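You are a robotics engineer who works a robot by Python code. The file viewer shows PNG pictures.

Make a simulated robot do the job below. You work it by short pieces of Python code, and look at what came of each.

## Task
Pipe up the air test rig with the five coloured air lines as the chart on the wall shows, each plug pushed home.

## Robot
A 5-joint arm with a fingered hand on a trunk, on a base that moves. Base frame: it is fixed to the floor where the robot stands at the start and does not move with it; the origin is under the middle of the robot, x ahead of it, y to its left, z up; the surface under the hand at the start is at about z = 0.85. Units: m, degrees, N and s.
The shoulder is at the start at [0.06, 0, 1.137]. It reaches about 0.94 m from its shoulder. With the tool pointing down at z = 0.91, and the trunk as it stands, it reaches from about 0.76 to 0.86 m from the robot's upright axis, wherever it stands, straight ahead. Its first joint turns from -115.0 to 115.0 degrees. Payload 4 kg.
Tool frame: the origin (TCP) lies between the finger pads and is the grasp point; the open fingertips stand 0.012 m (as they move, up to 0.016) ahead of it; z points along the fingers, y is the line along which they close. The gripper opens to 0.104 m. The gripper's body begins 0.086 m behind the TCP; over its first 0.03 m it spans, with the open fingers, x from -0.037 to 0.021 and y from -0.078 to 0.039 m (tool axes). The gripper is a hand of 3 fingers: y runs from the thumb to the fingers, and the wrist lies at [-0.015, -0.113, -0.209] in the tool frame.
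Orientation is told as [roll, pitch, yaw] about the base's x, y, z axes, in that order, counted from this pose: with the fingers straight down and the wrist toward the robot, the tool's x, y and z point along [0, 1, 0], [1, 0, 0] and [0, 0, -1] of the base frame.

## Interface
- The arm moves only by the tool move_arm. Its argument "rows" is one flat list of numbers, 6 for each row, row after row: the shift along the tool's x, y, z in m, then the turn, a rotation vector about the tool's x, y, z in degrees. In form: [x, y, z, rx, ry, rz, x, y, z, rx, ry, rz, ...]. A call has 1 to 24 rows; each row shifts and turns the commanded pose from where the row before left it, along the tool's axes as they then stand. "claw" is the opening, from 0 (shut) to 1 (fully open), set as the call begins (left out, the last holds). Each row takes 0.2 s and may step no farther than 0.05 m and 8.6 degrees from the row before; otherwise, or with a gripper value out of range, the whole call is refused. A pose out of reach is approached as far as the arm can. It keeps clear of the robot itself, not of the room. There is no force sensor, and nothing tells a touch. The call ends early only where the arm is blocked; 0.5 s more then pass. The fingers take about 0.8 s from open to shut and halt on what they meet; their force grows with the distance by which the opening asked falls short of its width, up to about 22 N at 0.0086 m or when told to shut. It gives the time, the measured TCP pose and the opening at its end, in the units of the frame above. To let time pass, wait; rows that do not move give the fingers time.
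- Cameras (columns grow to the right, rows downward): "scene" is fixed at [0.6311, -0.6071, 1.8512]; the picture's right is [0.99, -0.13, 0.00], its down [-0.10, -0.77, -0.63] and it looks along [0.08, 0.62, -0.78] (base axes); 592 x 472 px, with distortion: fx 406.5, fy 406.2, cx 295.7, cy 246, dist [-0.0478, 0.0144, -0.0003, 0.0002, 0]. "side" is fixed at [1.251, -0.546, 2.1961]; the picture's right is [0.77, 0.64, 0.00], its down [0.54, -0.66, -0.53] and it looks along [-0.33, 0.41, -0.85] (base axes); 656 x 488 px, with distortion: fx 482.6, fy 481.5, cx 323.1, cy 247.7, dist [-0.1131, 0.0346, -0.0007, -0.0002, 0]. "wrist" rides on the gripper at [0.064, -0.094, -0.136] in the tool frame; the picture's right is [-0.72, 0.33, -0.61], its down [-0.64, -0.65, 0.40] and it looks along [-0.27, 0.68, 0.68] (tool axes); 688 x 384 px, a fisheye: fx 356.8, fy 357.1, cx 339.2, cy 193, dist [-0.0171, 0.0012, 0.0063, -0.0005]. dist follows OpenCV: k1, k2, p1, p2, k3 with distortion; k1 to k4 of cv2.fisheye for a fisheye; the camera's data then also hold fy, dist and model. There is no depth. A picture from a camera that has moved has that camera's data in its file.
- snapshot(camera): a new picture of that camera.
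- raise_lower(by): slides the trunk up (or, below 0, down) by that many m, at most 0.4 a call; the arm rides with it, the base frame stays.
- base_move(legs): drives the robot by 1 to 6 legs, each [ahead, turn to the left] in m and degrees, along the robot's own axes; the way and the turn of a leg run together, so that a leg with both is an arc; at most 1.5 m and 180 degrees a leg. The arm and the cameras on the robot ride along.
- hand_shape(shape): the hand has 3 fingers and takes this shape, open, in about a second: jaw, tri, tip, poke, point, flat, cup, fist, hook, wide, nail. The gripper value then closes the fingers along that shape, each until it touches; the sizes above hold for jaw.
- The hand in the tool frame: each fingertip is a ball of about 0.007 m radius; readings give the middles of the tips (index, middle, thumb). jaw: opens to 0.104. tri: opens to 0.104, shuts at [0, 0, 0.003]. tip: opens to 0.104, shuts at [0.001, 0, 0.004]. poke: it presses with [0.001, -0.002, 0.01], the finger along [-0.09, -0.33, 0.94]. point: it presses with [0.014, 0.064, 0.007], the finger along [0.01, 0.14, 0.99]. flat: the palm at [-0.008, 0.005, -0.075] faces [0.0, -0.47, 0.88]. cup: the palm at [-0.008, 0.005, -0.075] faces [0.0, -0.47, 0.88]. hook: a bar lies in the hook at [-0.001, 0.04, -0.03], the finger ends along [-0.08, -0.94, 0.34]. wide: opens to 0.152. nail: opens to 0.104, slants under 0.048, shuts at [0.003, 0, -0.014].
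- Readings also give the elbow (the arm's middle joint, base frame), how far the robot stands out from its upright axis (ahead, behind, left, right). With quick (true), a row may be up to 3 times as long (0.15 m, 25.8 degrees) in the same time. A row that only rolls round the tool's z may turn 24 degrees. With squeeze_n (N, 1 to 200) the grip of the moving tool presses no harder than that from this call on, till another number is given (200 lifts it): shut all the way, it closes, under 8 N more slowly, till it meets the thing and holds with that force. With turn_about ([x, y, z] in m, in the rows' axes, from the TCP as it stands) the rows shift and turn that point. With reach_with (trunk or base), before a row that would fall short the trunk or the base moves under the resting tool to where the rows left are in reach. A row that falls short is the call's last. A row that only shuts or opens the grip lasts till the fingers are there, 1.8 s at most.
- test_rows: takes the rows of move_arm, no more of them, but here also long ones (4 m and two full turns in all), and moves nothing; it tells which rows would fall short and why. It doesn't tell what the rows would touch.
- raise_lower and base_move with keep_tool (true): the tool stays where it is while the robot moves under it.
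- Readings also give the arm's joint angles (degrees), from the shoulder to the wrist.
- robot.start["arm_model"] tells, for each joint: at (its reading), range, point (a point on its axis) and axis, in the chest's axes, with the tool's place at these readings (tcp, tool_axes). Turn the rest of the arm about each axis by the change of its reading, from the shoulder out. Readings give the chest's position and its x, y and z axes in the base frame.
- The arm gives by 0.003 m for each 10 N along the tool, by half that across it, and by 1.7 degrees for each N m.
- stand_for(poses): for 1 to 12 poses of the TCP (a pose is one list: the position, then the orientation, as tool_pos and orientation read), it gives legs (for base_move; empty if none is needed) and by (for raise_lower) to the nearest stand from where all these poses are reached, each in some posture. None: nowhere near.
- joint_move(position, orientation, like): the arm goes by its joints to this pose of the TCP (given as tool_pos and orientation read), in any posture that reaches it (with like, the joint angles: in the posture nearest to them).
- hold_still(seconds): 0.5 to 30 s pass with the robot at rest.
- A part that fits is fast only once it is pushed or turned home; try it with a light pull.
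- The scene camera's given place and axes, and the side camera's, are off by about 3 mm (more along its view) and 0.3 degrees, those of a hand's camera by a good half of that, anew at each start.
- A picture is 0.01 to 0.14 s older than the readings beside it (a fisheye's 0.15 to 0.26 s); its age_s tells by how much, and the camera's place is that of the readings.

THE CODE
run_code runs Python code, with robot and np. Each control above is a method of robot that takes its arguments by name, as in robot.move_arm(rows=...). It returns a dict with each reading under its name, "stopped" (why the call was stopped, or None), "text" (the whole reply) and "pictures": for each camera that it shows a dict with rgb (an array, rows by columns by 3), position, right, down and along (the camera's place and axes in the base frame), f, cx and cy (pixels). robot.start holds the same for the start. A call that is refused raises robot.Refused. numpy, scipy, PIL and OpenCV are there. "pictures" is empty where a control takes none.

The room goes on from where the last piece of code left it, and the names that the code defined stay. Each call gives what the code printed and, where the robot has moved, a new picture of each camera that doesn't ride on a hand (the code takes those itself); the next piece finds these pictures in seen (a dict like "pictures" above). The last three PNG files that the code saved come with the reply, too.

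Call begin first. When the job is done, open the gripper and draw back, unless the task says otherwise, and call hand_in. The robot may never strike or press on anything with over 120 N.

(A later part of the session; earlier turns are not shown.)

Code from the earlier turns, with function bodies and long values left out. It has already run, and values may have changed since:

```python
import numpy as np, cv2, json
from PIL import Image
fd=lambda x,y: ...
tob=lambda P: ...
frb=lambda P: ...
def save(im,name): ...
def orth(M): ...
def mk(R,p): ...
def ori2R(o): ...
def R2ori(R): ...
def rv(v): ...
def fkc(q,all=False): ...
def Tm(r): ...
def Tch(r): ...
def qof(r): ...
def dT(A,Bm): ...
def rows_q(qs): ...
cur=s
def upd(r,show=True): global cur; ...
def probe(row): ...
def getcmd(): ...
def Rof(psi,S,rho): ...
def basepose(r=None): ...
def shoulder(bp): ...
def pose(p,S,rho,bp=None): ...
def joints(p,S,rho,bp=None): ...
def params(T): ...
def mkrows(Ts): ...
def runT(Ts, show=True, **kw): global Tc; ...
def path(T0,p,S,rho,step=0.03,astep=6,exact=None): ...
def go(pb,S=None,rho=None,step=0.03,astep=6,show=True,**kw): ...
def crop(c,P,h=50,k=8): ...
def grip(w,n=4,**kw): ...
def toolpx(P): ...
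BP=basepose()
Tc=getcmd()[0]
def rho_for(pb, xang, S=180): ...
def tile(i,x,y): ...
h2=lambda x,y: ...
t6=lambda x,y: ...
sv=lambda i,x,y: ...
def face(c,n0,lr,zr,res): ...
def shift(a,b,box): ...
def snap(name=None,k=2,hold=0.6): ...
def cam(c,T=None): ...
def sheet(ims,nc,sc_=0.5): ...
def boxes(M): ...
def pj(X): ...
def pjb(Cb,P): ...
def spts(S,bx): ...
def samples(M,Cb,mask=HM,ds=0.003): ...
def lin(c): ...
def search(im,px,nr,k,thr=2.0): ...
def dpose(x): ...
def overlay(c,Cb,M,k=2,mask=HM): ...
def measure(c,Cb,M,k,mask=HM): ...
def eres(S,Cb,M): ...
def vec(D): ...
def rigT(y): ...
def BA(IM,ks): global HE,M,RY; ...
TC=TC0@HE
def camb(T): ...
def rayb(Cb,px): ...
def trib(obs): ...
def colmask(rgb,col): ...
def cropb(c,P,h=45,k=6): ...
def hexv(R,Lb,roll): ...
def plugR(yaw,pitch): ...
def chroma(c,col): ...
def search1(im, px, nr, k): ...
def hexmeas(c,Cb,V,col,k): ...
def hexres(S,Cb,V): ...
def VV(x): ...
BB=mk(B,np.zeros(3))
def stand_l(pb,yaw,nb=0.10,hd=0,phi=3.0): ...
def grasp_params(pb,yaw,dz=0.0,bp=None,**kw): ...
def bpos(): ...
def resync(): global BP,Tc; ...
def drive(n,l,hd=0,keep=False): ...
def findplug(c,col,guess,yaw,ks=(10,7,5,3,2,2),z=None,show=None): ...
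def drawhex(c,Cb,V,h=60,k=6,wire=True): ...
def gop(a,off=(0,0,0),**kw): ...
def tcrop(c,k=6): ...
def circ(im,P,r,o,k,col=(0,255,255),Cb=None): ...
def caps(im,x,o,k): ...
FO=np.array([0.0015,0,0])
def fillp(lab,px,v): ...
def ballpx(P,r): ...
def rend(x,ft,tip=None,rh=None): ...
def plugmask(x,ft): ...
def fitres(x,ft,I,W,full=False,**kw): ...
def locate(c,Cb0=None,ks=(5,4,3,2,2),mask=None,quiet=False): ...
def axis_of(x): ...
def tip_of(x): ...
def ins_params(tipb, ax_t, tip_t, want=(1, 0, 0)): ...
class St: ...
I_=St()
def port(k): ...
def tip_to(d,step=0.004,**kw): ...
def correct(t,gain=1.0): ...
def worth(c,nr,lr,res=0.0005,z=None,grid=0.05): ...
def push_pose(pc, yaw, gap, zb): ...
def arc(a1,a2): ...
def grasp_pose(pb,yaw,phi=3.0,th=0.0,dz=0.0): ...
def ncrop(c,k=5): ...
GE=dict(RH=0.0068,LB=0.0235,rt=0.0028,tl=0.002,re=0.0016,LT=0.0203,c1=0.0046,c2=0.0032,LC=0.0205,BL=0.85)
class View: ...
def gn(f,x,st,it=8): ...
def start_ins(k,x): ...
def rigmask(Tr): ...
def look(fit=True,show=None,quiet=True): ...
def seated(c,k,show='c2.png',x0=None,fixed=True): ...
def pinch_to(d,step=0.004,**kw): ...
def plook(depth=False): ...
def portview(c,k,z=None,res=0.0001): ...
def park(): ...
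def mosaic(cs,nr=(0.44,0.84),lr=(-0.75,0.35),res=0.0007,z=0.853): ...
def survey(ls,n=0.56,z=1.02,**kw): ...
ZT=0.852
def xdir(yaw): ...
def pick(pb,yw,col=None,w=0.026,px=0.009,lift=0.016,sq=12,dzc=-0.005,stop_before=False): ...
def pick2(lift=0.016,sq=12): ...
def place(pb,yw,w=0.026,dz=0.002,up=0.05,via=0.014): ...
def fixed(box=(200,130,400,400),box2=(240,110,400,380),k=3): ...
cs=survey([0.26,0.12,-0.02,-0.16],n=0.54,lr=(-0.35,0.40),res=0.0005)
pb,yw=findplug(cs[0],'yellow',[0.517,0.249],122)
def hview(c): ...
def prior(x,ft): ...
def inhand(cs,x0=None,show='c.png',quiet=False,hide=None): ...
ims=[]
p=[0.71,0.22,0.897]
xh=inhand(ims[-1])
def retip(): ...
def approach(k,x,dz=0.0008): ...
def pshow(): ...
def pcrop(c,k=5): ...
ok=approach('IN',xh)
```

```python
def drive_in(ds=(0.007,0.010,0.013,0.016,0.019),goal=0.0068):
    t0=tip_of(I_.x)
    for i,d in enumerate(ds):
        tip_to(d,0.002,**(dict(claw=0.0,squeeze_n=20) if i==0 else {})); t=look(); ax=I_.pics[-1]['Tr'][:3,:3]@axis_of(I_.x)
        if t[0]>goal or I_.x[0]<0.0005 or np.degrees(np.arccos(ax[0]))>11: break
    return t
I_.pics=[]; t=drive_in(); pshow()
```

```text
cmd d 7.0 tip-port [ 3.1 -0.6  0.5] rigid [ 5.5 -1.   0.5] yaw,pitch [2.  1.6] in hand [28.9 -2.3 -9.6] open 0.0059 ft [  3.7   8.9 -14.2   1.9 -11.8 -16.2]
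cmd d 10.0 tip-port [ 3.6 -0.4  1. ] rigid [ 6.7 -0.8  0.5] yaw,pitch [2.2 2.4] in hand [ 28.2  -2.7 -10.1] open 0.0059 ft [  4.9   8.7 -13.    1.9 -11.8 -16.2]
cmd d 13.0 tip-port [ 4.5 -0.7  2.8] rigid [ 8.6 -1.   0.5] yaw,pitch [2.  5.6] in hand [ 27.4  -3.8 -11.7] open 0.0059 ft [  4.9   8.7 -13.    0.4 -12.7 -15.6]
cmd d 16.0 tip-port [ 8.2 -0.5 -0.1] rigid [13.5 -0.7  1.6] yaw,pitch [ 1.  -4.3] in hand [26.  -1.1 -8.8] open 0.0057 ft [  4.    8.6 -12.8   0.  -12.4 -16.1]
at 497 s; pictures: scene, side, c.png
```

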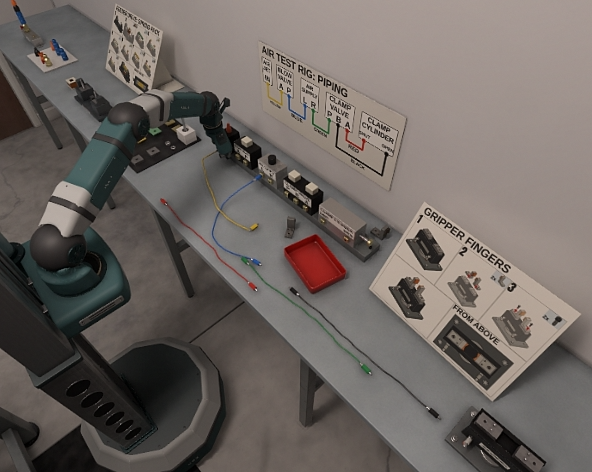

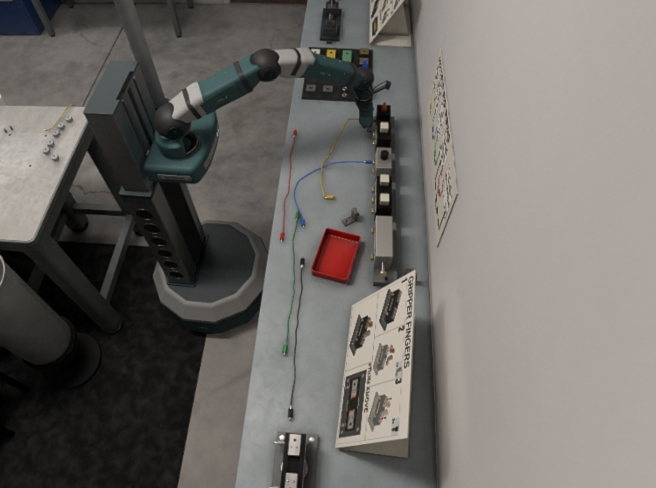

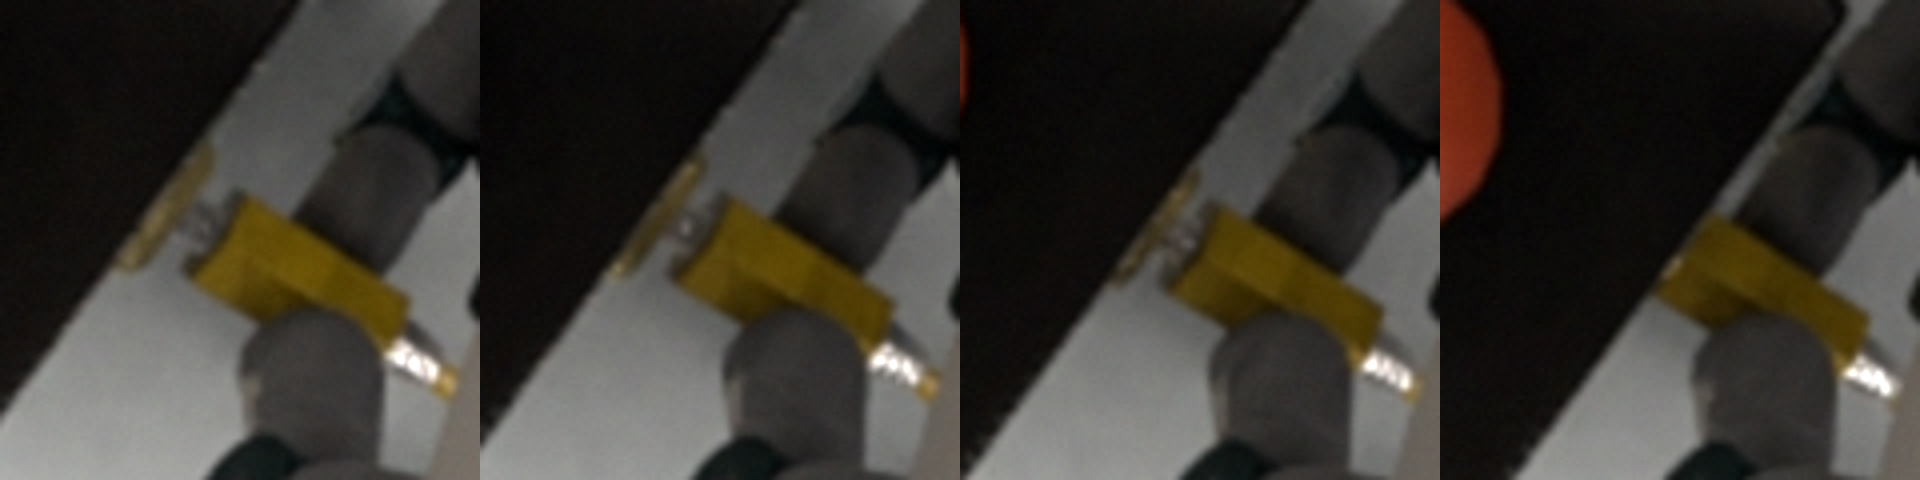

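```python
DONE={}
def push_home(extra=(0.005,0.009,0.012)):
    k=I_.k; I_.pics=[]
    tip_to(I_.d-0.003,0.003); grip(0.021,n=3)
    d0=-0.0243-0.0075
    pinch_to(d0-0.004); t=plook(True); I_.off[1:]-=t[1:]*0.8; I_.off[0]-=(t[0]-I_.d)*0.5; pinch_to(d0); t=plook()
    grip(0.0,n=5,squeeze_n=15)
    for dd in extra:
        pinch_to(d0+dd,0.002); t=plook(True)
    pinch_to(d0+0.002,0.003); grip(0.022,n=3); pinch_to(d0-0.004,0.003)
    c=snap(); locate(c,quiet=True); seated(c,k,show=None); DONE[k]=c; I_.pics.append(c)
    p,S,rho=params(Tc); go(tob(p)+[-0.004,0.0,0.025],S,rho,step=0.01,show=False); c2=snap(); locate(c2,quiet=True); seated(c2,k,show=None)
    save(np.hstack([portview(c,k),portview(c2,k)]),'c2.png'); pshow()
    go(tob(p)+[-0.025,0.0,0.08],S,rho,show=False)
push_home()
```

```text
open 0.0228 [[0.0022, 0.0169, -0.0134], [-0.009, -0.0039, -0.0482], [0.0021, -0.0195, -0.0151]]
cmd -35.8 pinch-port [-33.6  -0.1   1.2] open 0.0228 ft [  2.2  16.9 -13.4   2.1 -19.5 -15.1]
IN depth [7.7 0.3 0. ] [  2.   -0.3 -19.6] [np.float64(7.6), np.float64(7.6), np.float64(7.7), np.float64(7.6)]
cmd -31.8 pinch-port [-31.6   0.9  -0.1] open 0.0228 ft [  2.2  16.9 -13.4   2.1 -19.5 -15.1]
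open 0.0024 [[0.0099, 0.0053, -0.0139], [-0.0084, -0.0029, -0.0583], [0.0034, -0.01, -0.016]]
cmd -26.8 pinch-port [-33.6  -0.3  -1.7] open 0.0019 ft [  9.6   5.6 -14.    3.4 -10.  -16. ]
IN depth [8.  0.3 0. ] [  0.5   0.1 -20.2] [np.float64(7.8), np.float64(7.7), np.float64(8.0), np.float64(7.8)]
cmd -22.8 pinch-port [-33.1  -0.4  -2.8] open 0.0025 ft [  9.2   2.9 -14.4   3.4 -10.8 -16.4]
IN depth [ 7.8  0.3 -0. ] [  0.6   0.3 -18.7] [np.float64(7.8), np.float64(7.7), np.float64(7.8), np.float64(7.7)]
cmd -19.8 pinch-port [-32.4  -0.2  -3.7] open 0.0025 ft [  8.5   4.5 -15.2   3.4 -10.8 -16.4]
IN depth [7.9 0.3 0. ] [ 0.3 -0.8 40.2] [np.float64(7.9), np.float64(7.9), np.float64(8.0), np.float64(7.9)]
open 0.0226 [[0.0032, 0.0179, -0.0138], [-0.0086, -0.0038, -0.0481], [0.0018, -0.0194, -0.0159]]
IN depth [7.6 0.1 0.1] [ -0.4  -1.4 -18.7] [np.float64(7.7), np.float64(7.7), np.float64(7.6), np.float64(7.7)]
IN depth [ 7.2 -0.   0. ] [-0.9 -0.  38.9] [np.float64(7.2), np.float64(7.2), np.float64(7.2), np.float64(7.2)]
at 515 s; pictures: scene, side, c2.png, c.png
```

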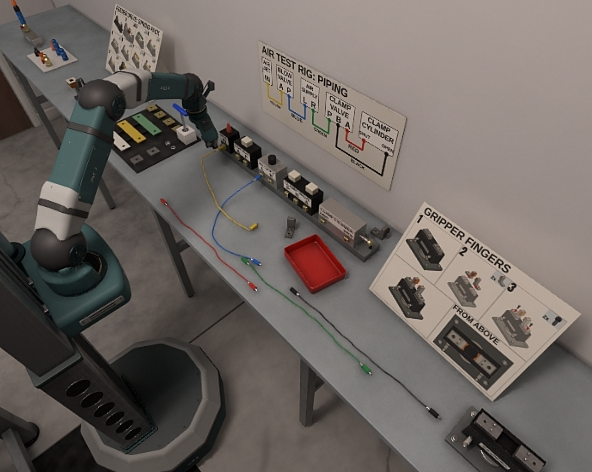

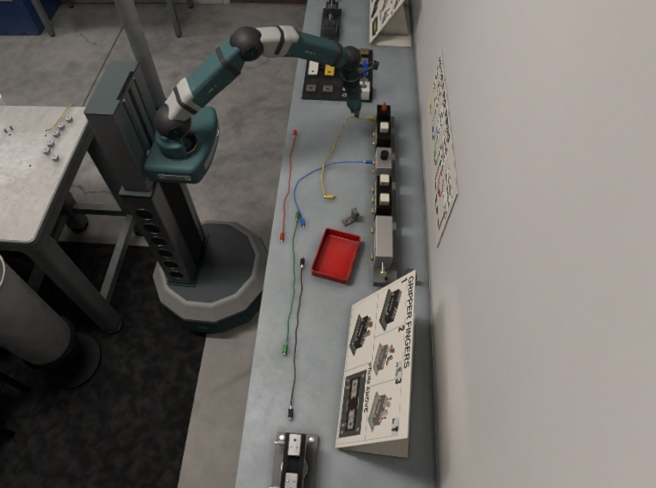

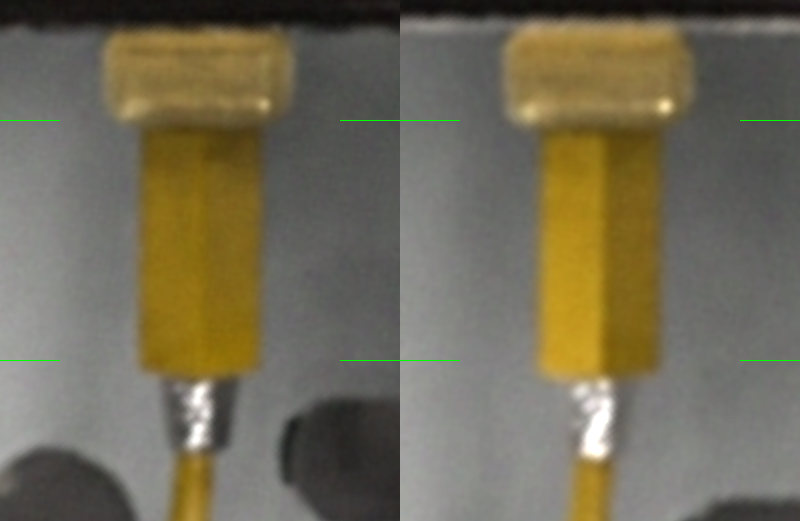

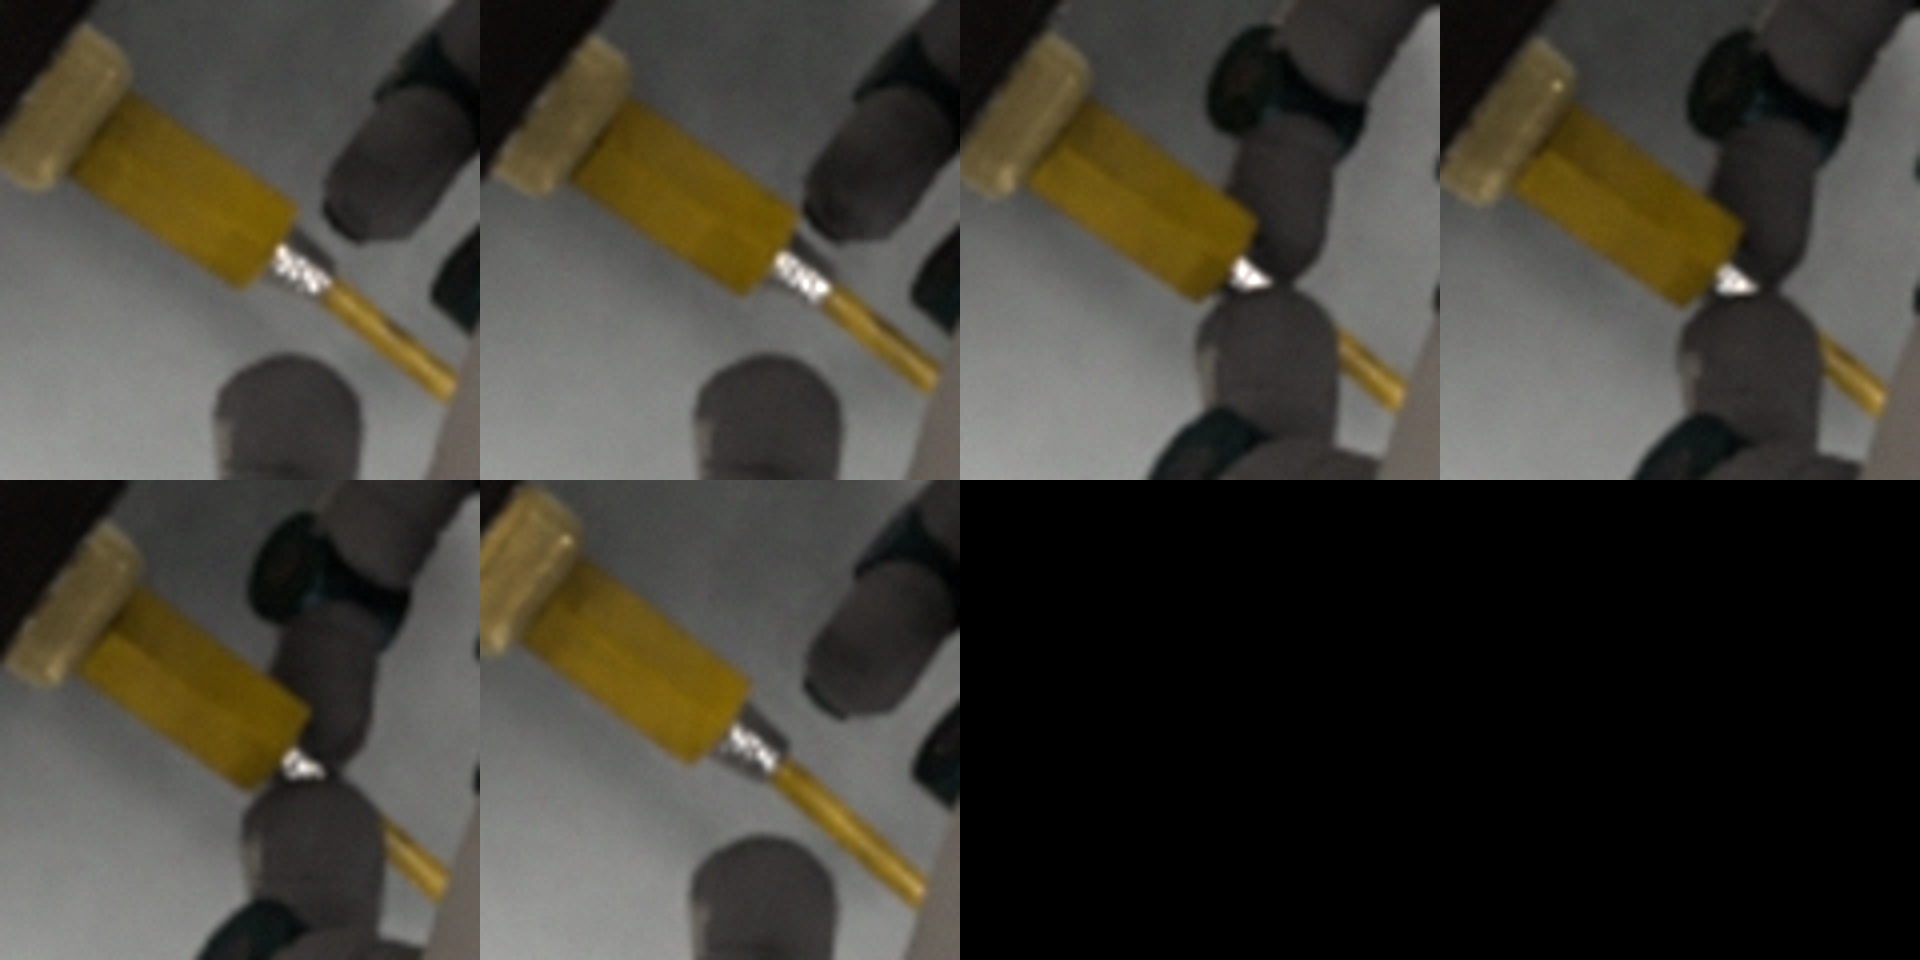

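```python
cs=survey([0.16,0.0,-0.14],n=0.56,lr=(-0.35,0.35),res=0.0005)
```

```text
at 522 s; pictures: scene, side, m.png
```

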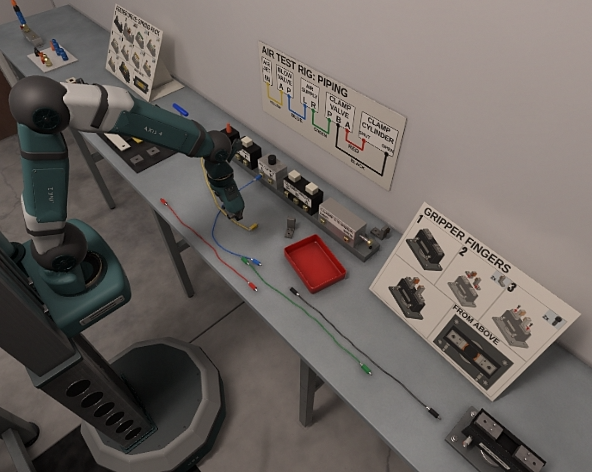

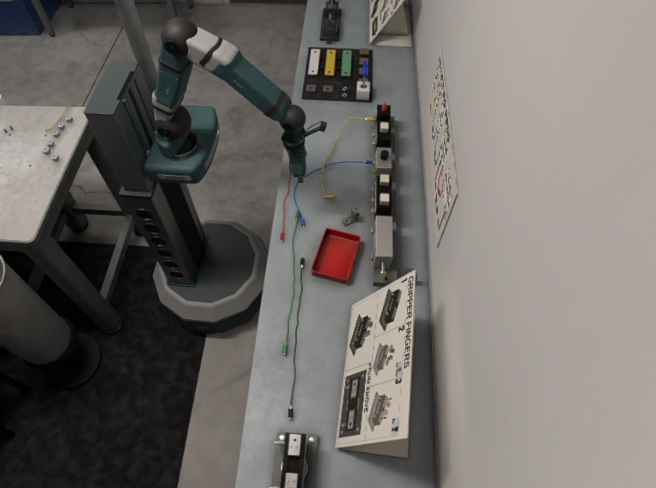

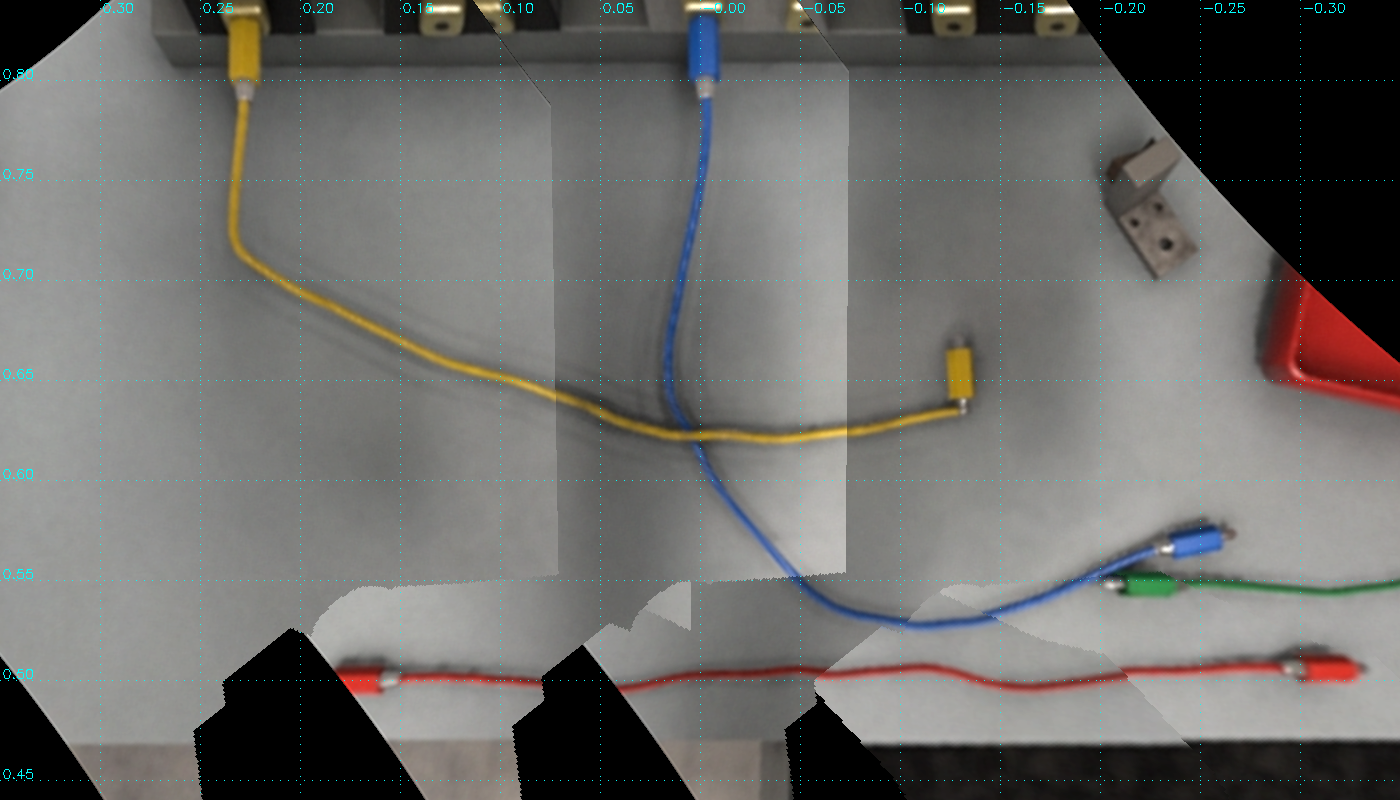

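```python
def rho_for(pb,xang,S=180,r0=None):
    rho=(90-((xang+90)%360-90)) if r0 is None else r0
    for i in range(10):
        T,psi=pose(frb(pb),S,rho); x=tob(T[:3,0]); e=(np.degrees(np.arctan2(x[1],x[0]))-xang+180)%360-180; rho+=e
    return rho
def shape(sh,w):
    if cur['shape']!=sh:
        p,S,rho=params(Tc); p=tob(p)
        if p[2]<1.0: go([min(p[0],0.70),p[1],1.0],S,rho,show=False)
        upd(robot.hand_shape(shape=sh),False); resync()
    grip(w,squeeze_n=200)
def turn_plug(pb,y0,y1,r=0.021,zb=0.8605,gap0=0.023):
    shape('jaw',0.03); ccw=y1>y0; fl=0 if ccw else 180; C=np.array(pb)-r*xdir(y0)[:2]
    p,rho=push_pose(np.array(pb),y0+fl,gap0,zb); print('rho',rho)
    q=tob(params(Tc)[0]); go([p[0],p[1],max(0.97,min(q[2],1.0))],180,rho,show=False); go(p+[0,0,0.012],180,rho,show=False); c=snap()
    off=tob(Tc[:3,3]-c['Tm'][:3,3])*0.7; go(p+off,180,rho,step=0.006,show=False)
    n=int(abs(y1-y0)/3)+1; Ts=[]
    for a in np.linspace(y0,y1,n+1):
        p,rho=push_pose(C+r*xdir(a)[:2],a+fl,0.0125,zb); Ts.append(pose(frb(p+off),180,rho)[0])
    runT(Ts,show=False)
    p,rho=push_pose(C+r*xdir(y1)[:2],y1+fl,0.019,zb); go(p+off,180,rho,show=False); go(p+off+[0,0,0.05],180,rho,step=0.015,show=False)
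    return C+r*xdir(y1)[:2]
def lookplug(col,pb,yw,h=0.07):
    # upright hand, camera over the plug
    p,S,rho=params(Tc); T=BB@Tc; x=T[:3,0]; tgt=np.r_[np.array(pb)-x[:2]*0.045,ZT+h]; go(tgt,S,rho,show=False); c=snap('w.png'); return findplug(c,col,pb,yw,show='c2.png')
pb,yw=findplug(cs[2],'yellow',[0.653,-0.129],3)
pb=turn_plug(pb,yw,-106)
pb,yw=lookplug('yellow',pb,-103); print(grasp_params(pb,yw))
```

```text
plug yellow [ 0.6531 -0.1294] 3.6 res 0.15 48
open 0.0292 [[0.0063, 0.0225, 0.0043], [-0.0102, 0.0213, 0.0042], [0.0002, -0.0225, 0.0032]]
rho -94.04328625460482
plug yellow [ 0.6202 -0.155 ] -74.0 res 0.14 70
((array([0.5849, 0.2413, 0.8484]), np.float64(221.193975701259), np.float64(149.4245987694054)), -19.573542959872302)
at 547 s; pictures: scene, side, w.png, c2.png
```

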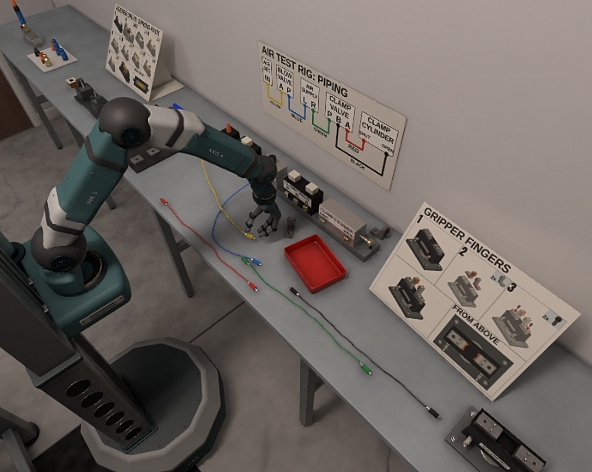

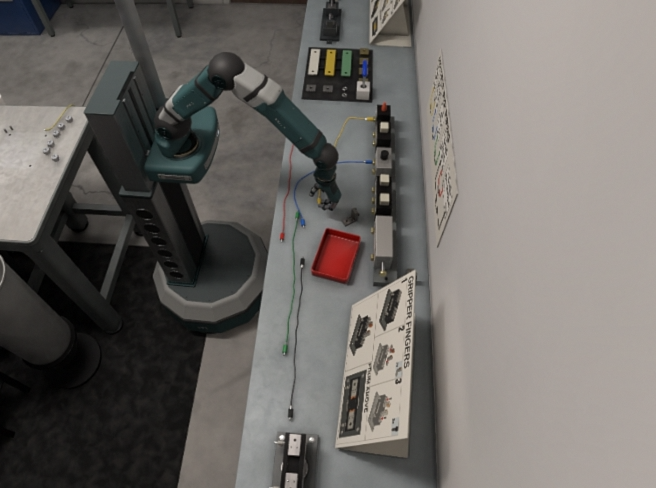

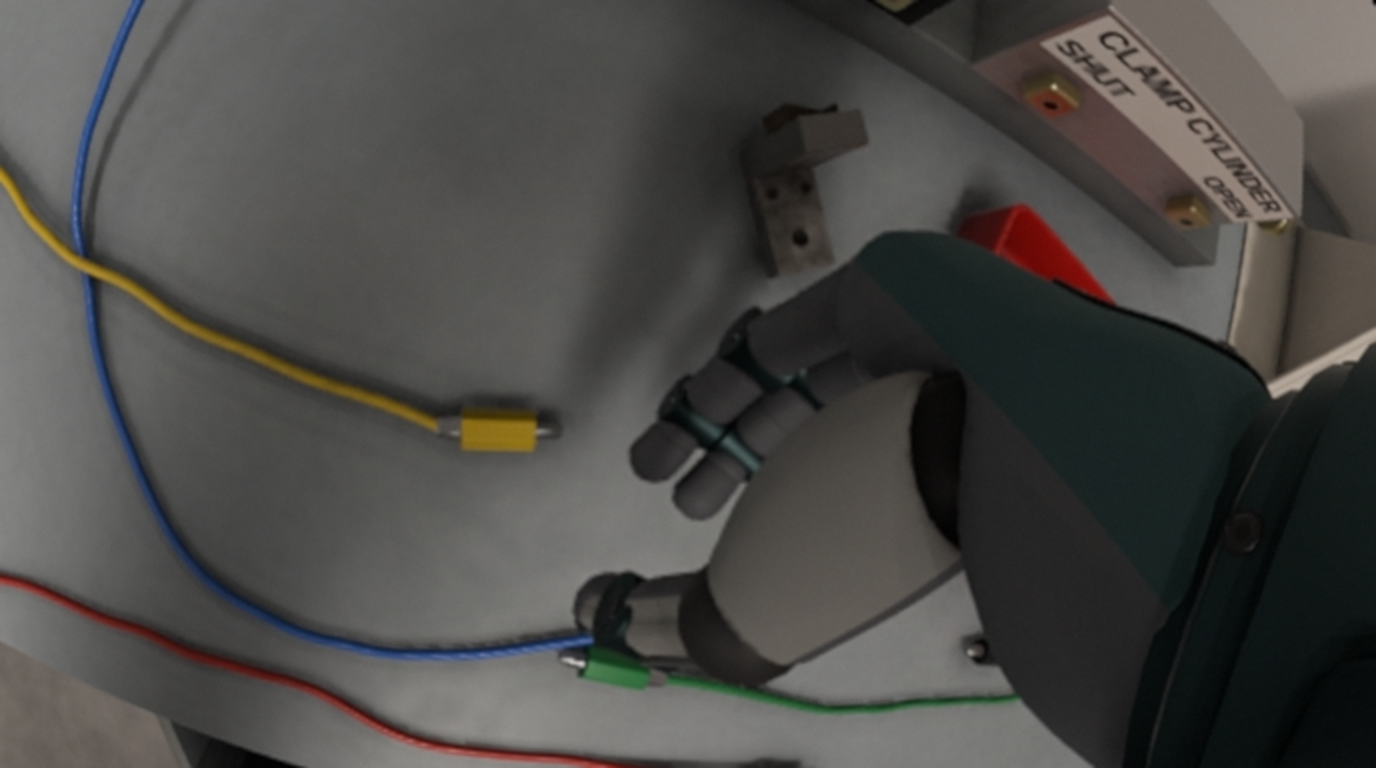

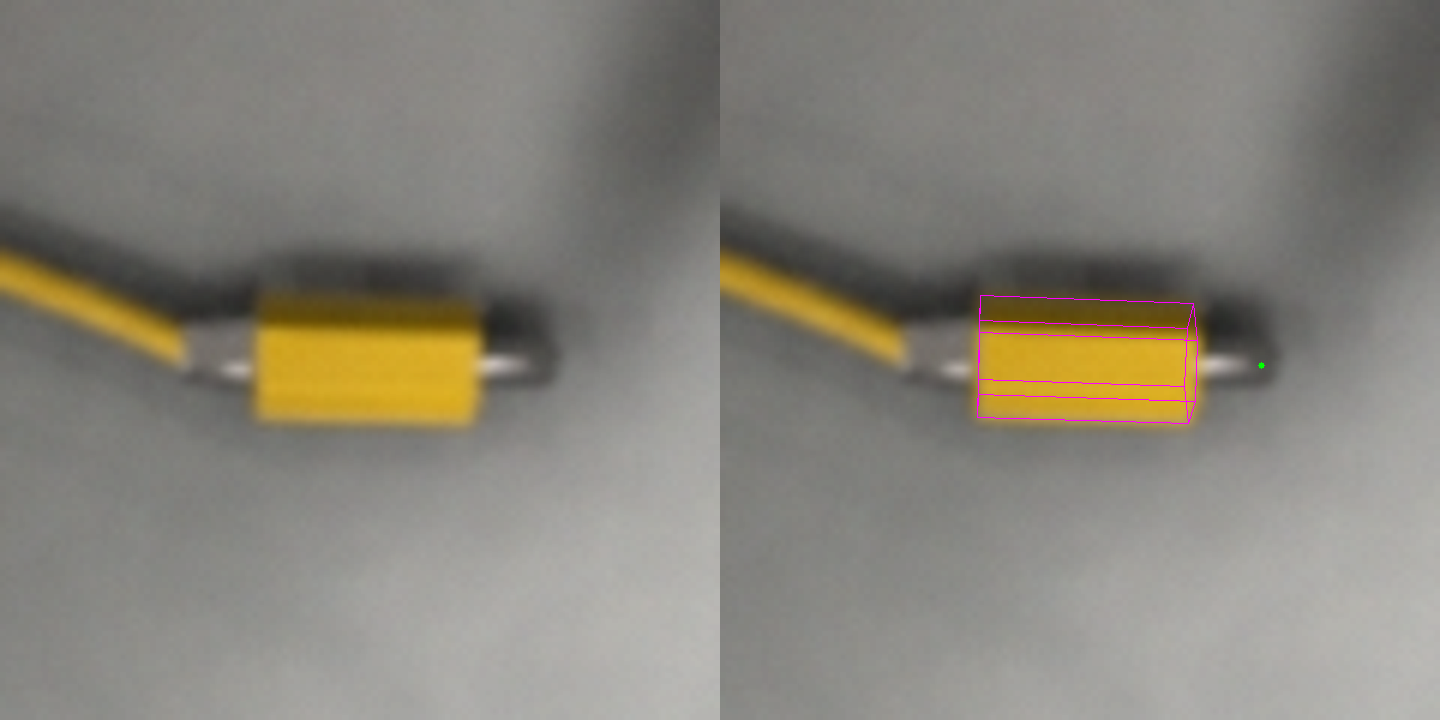

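```python
for y in (-80,-84,-88,-90): print(y,grasp_params(pb,y))
p2=turn_plug(pb+xdir(yw)[:2]*0.017,yw,-90,r=0.038)
pb,yw=lookplug('yellow',p2-xdir(-88)[:2]*0.017,-88); print(grasp_params(pb,yw))
```

```text
-80 ((array([0.5867, 0.2415, 0.847 ]), np.float64(219.09451352616645), np.float64(158.03759981829168)), -13.641363157077489)
-84 ((array([0.5878, 0.2415, 0.8463]), np.float64(218.1424067137128), np.float64(163.6539887484125)), -10.010045452917089)
-88 ((array([0.5889, 0.2414, 0.8456]), np.float64(217.4952743243586), np.float64(169.17899419283196)), -6.561951536349959)
-90 ((array([0.5894, 0.2413, 0.8453]), np.float64(217.27549987691793), np.float64(171.91440297513773)), -4.886711789012437)
open 0.0293 [[0.0063, 0.0225, 0.0043], [-0.0114, 0.0224, 0.0038], [0.0002, -0.0225, 0.0032]]
rho -25.94163871021624
plug yellow [ 0.6121 -0.1554] -81.2 res 0.05 45
((array([0.5807, 0.2365, 0.8468]), np.float64(218.81533247046409), np.float64(159.50762667318665)), -12.67591784014132)
at 557 s; pictures: scene, side, w.png, c2.png
```

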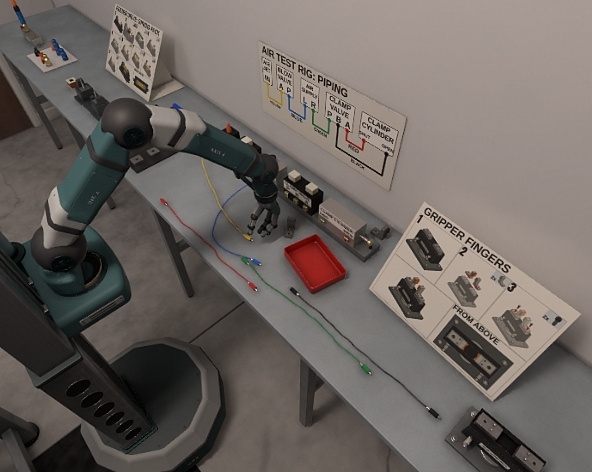

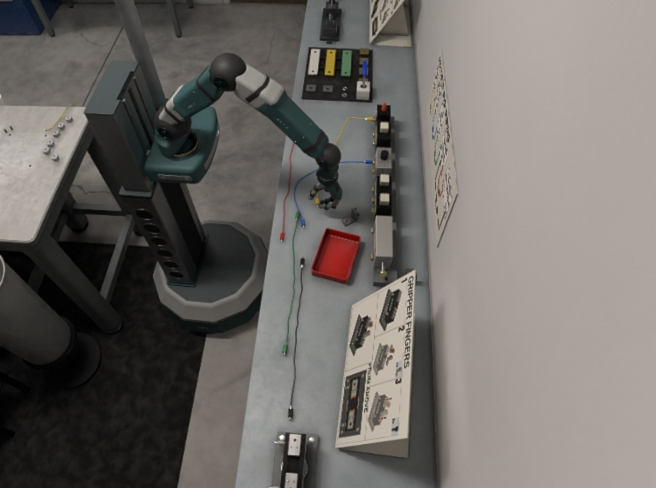

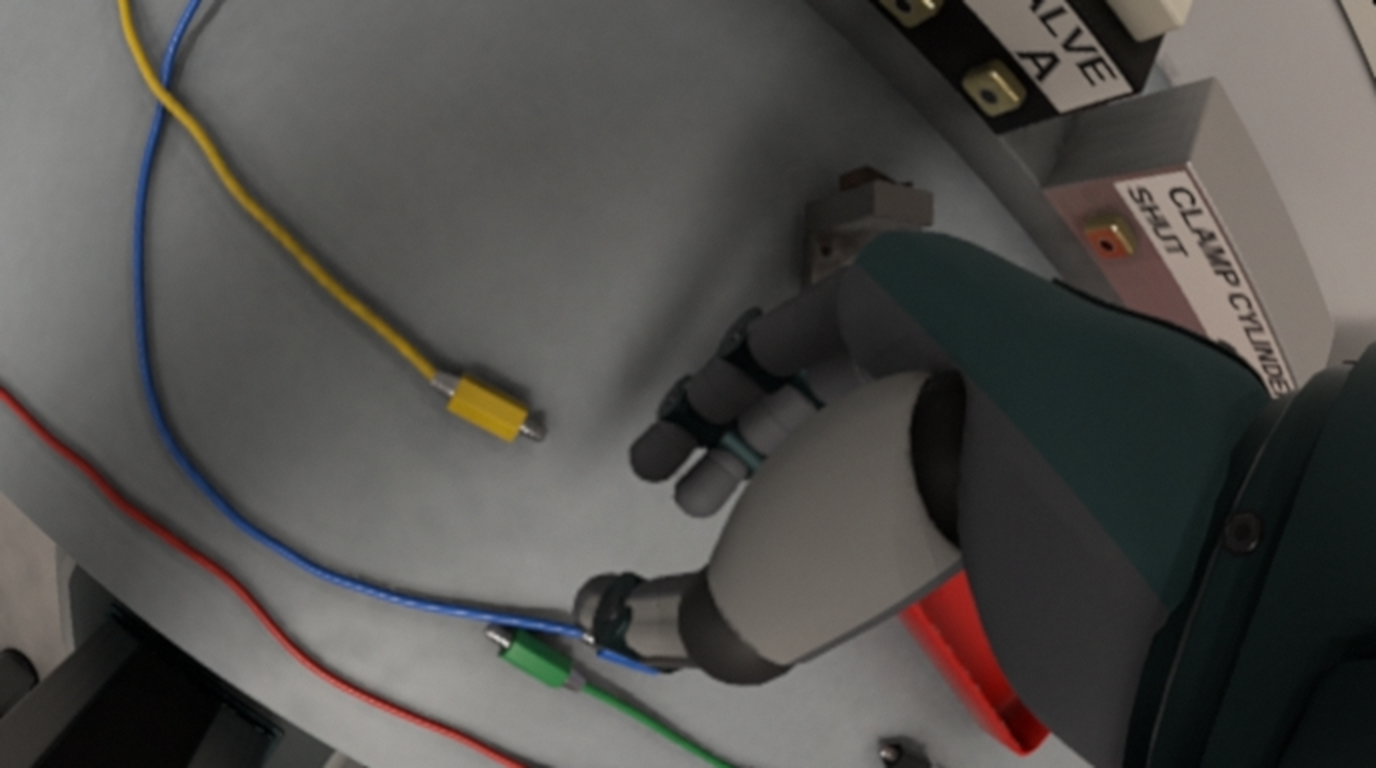

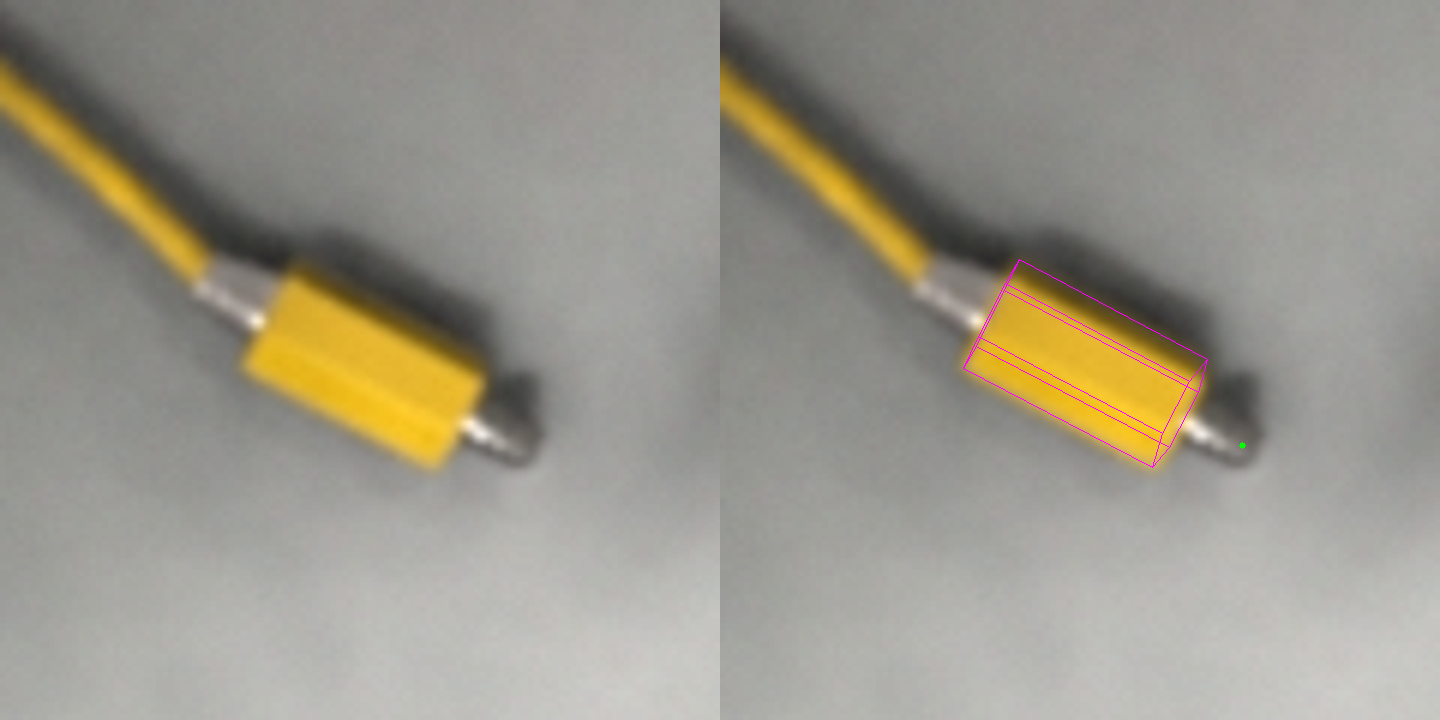

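```python
def stand_for_plug(pb,yw,nb=0.115,phi=None):
    rev=np.sin(np.radians(yw))<0; phi=(-6.0 if rev else 6.0) if phi is None else phi
    return stand_l(pb,yw,nb,0,phi)
lb=stand_for_plug(pb,yw); print(lb)
bp=np.r_[frb([0.115,lb,0])[:2],35.4,BP[3]]; print(joints(frb([0.785,0.133,0.895]),184,115,bp))
park(); shape('nail',0.026); drive(0.118,lb); print(grasp_params(pb,yw))
```

```text
-0.14302212880327395
(array([-22.1517,  64.3894,  51.7036,  67.9069, 115.    ]), np.float64(0.6569534320132486))
open 0.0257 [[0.0019, 0.02, -0.0151], [-0.0082, -0.0038, -0.0467], [0.002, -0.0212, -0.0151]]
t 570.9 tcp(b) [ 0.5875 -0.1324  1.1214] ori [0.0, 21.8, 34.7] q [  0.2   0.7 114.6  49.4   0.3] open 0.0257 base(b) [ 0.1184 -0.1461] -0.5 chz 1.1371  
((array([0.5818, 0.2353, 0.8454]), np.float64(217.359877239149), np.float64(170.7653972158665)), -5.588362221153383)
at 571 s; pictures: scene, side
```

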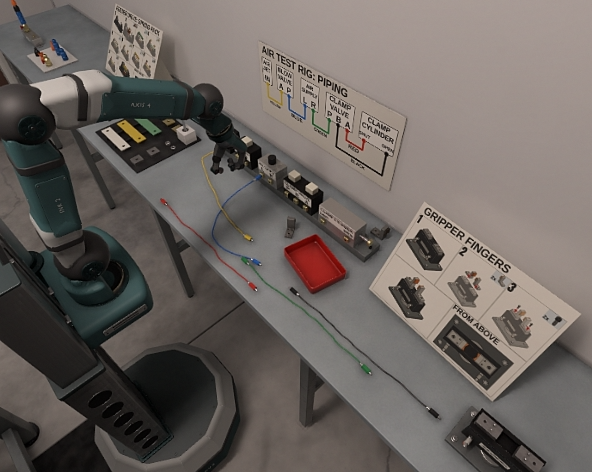

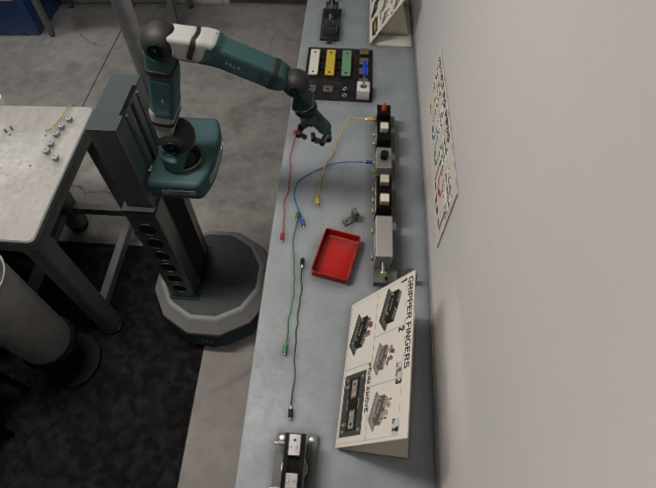

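```python
_gp=grasp_params
def grasp_params(pb,yaw,dz=0.0,bp=None,**kw):
    a,phi=_gp(pb,yaw,dz,bp,**kw); y0=yaw
    while abs(a[2])>100 and (a[2]>170.5 or a[2]<0) and yaw-y0<25:
        yaw+=0.5; a,phi=_gp(pb,yaw,dz,bp,**kw)
    if yaw!=y0: print('hand yaw off by',yaw-y0)
    return a,phi
go([0.60,-0.14,1.05],190,120,show=False)
pick(pb,yw,'yellow',px=0.008)
```

```text
hand yaw off by 0.5
phi -6.1 joints (array([ -1.7291,  53.7751,  87.8245,  75.8319, 169.8957]), np.float64(0.5515156248553945))
plug yellow [ 0.6115 -0.1554] -83.8 res 0.35 78
hand yaw off by 3.0
phi -6.1
off [-0.0002 -0.0014 -0.001 ]
ball z [0.8578 0.8584]
open 0.0107 [[0.0045, 0.0065, -0.0152], [-0.0089, -0.0044, -0.0477], [0.0017, -0.0179, -0.0148]]
open 0.0045 [[0.0075, 0.0083, -0.0126], [-0.0083, -0.0033, -0.058], [0.002, -0.0144, -0.0152]]
at 590 s; pictures: scene, side, c2.png, c.png
```

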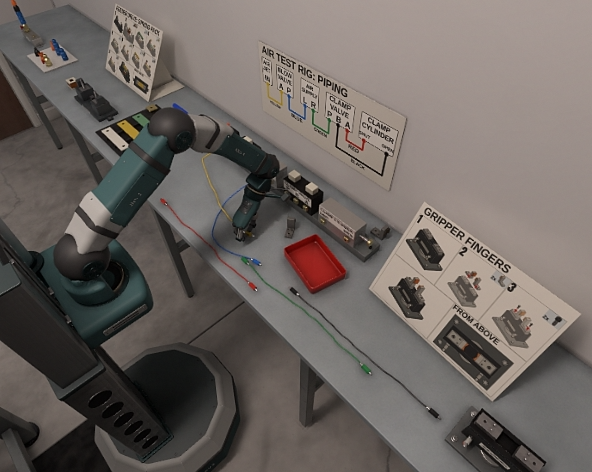

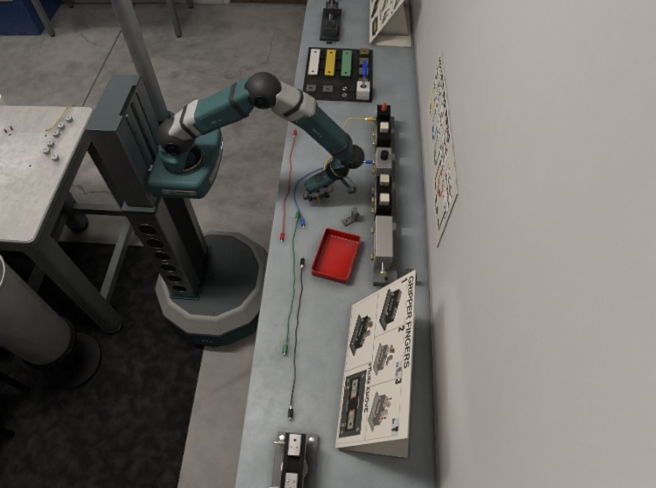

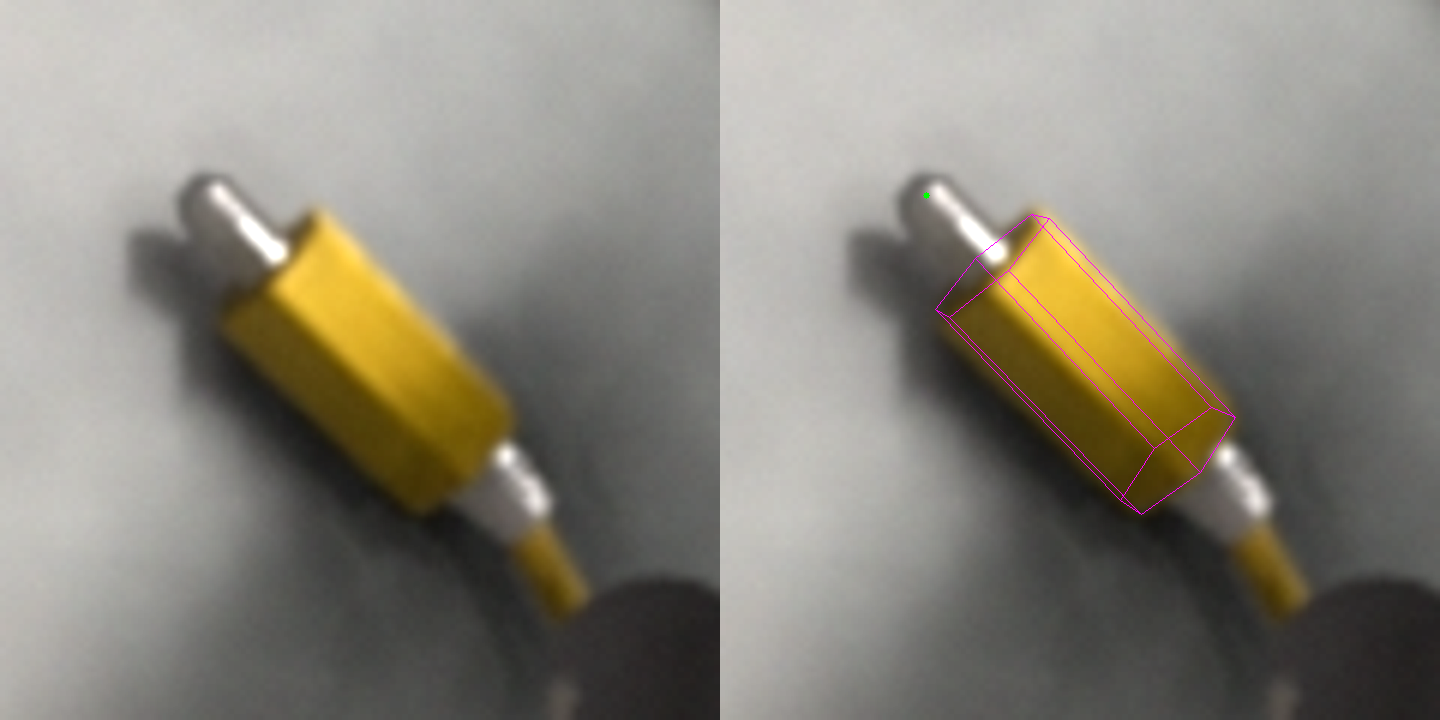

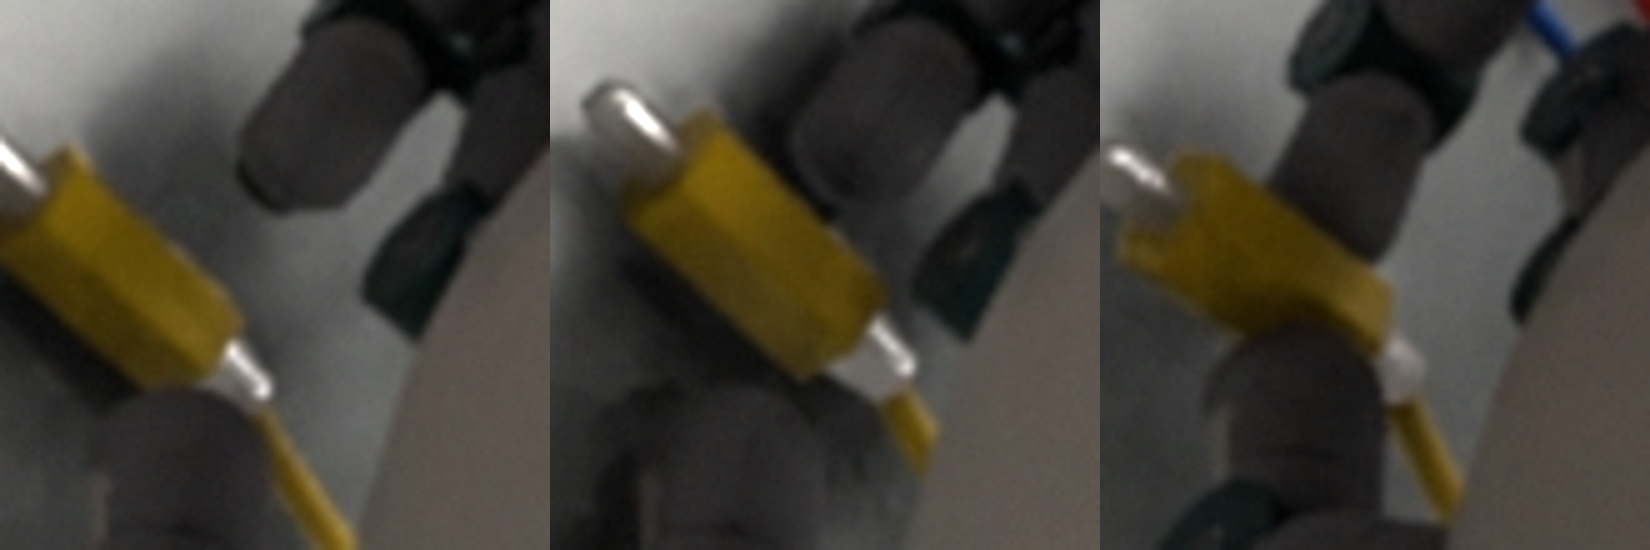

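```python
c=snap(hold=1.0); print(c['ft'])
def inhand_wide(c,show='c.png'):
    v=hview(c); m=(v.ft[0]+v.ft[2])/2
    cand=[np.array([m[0]+dx,m[1]+dy,m[2]+dz,ya,pi,0.3]) for dx in (0.0,0.004,0.008) for dy in (-0.002,0,0.002) for dz in (-0.002,0.003) for ya in (-0.35,-0.15,0.0,0.15) for pi in (-0.3,0,0.3)]
    v.setmask(np.array([m[0]+0.004,m[1],m[2]+0.002,0,0,0]),GE,23); cc=[np.sum(v.res(x,GE)**2) for x in cand]; out=[]
    for j in np.argsort(cc)[:3]:
        for ro in (0,0.5):
            x=inhand(c,np.r_[cand[j][:5],ro],show=None,quiet=True); v.setmask(x,GE); out.append((np.mean(v.res(x,GE)**2)*3,x))
    x=min(out,key=lambda a:a[0])[1]; print([round(a[0],2) for a in out]); return inhand(c,x,show=show)
xh=inhand_wide(c)
```

```text
[[ 0.0075  0.0083 -0.0126]
 [-0.0092 -0.0024 -0.059 ]
 [ 0.0026 -0.0133 -0.0137]]
[np.float64(3.5), np.float64(3.62), np.float64(3.73), np.float64(3.67), np.float64(3.41), np.float64(3.45)]
in hand c [ 17.7  -5.7 -14.2] ang [-17.7  19.    2.3] tip [ 35.9 -11.5 -20.7] cost [3.58] prior [ 0.4  0.3 -2.1  1.9]
at 591 s; pictures: scene, side, c.png
```

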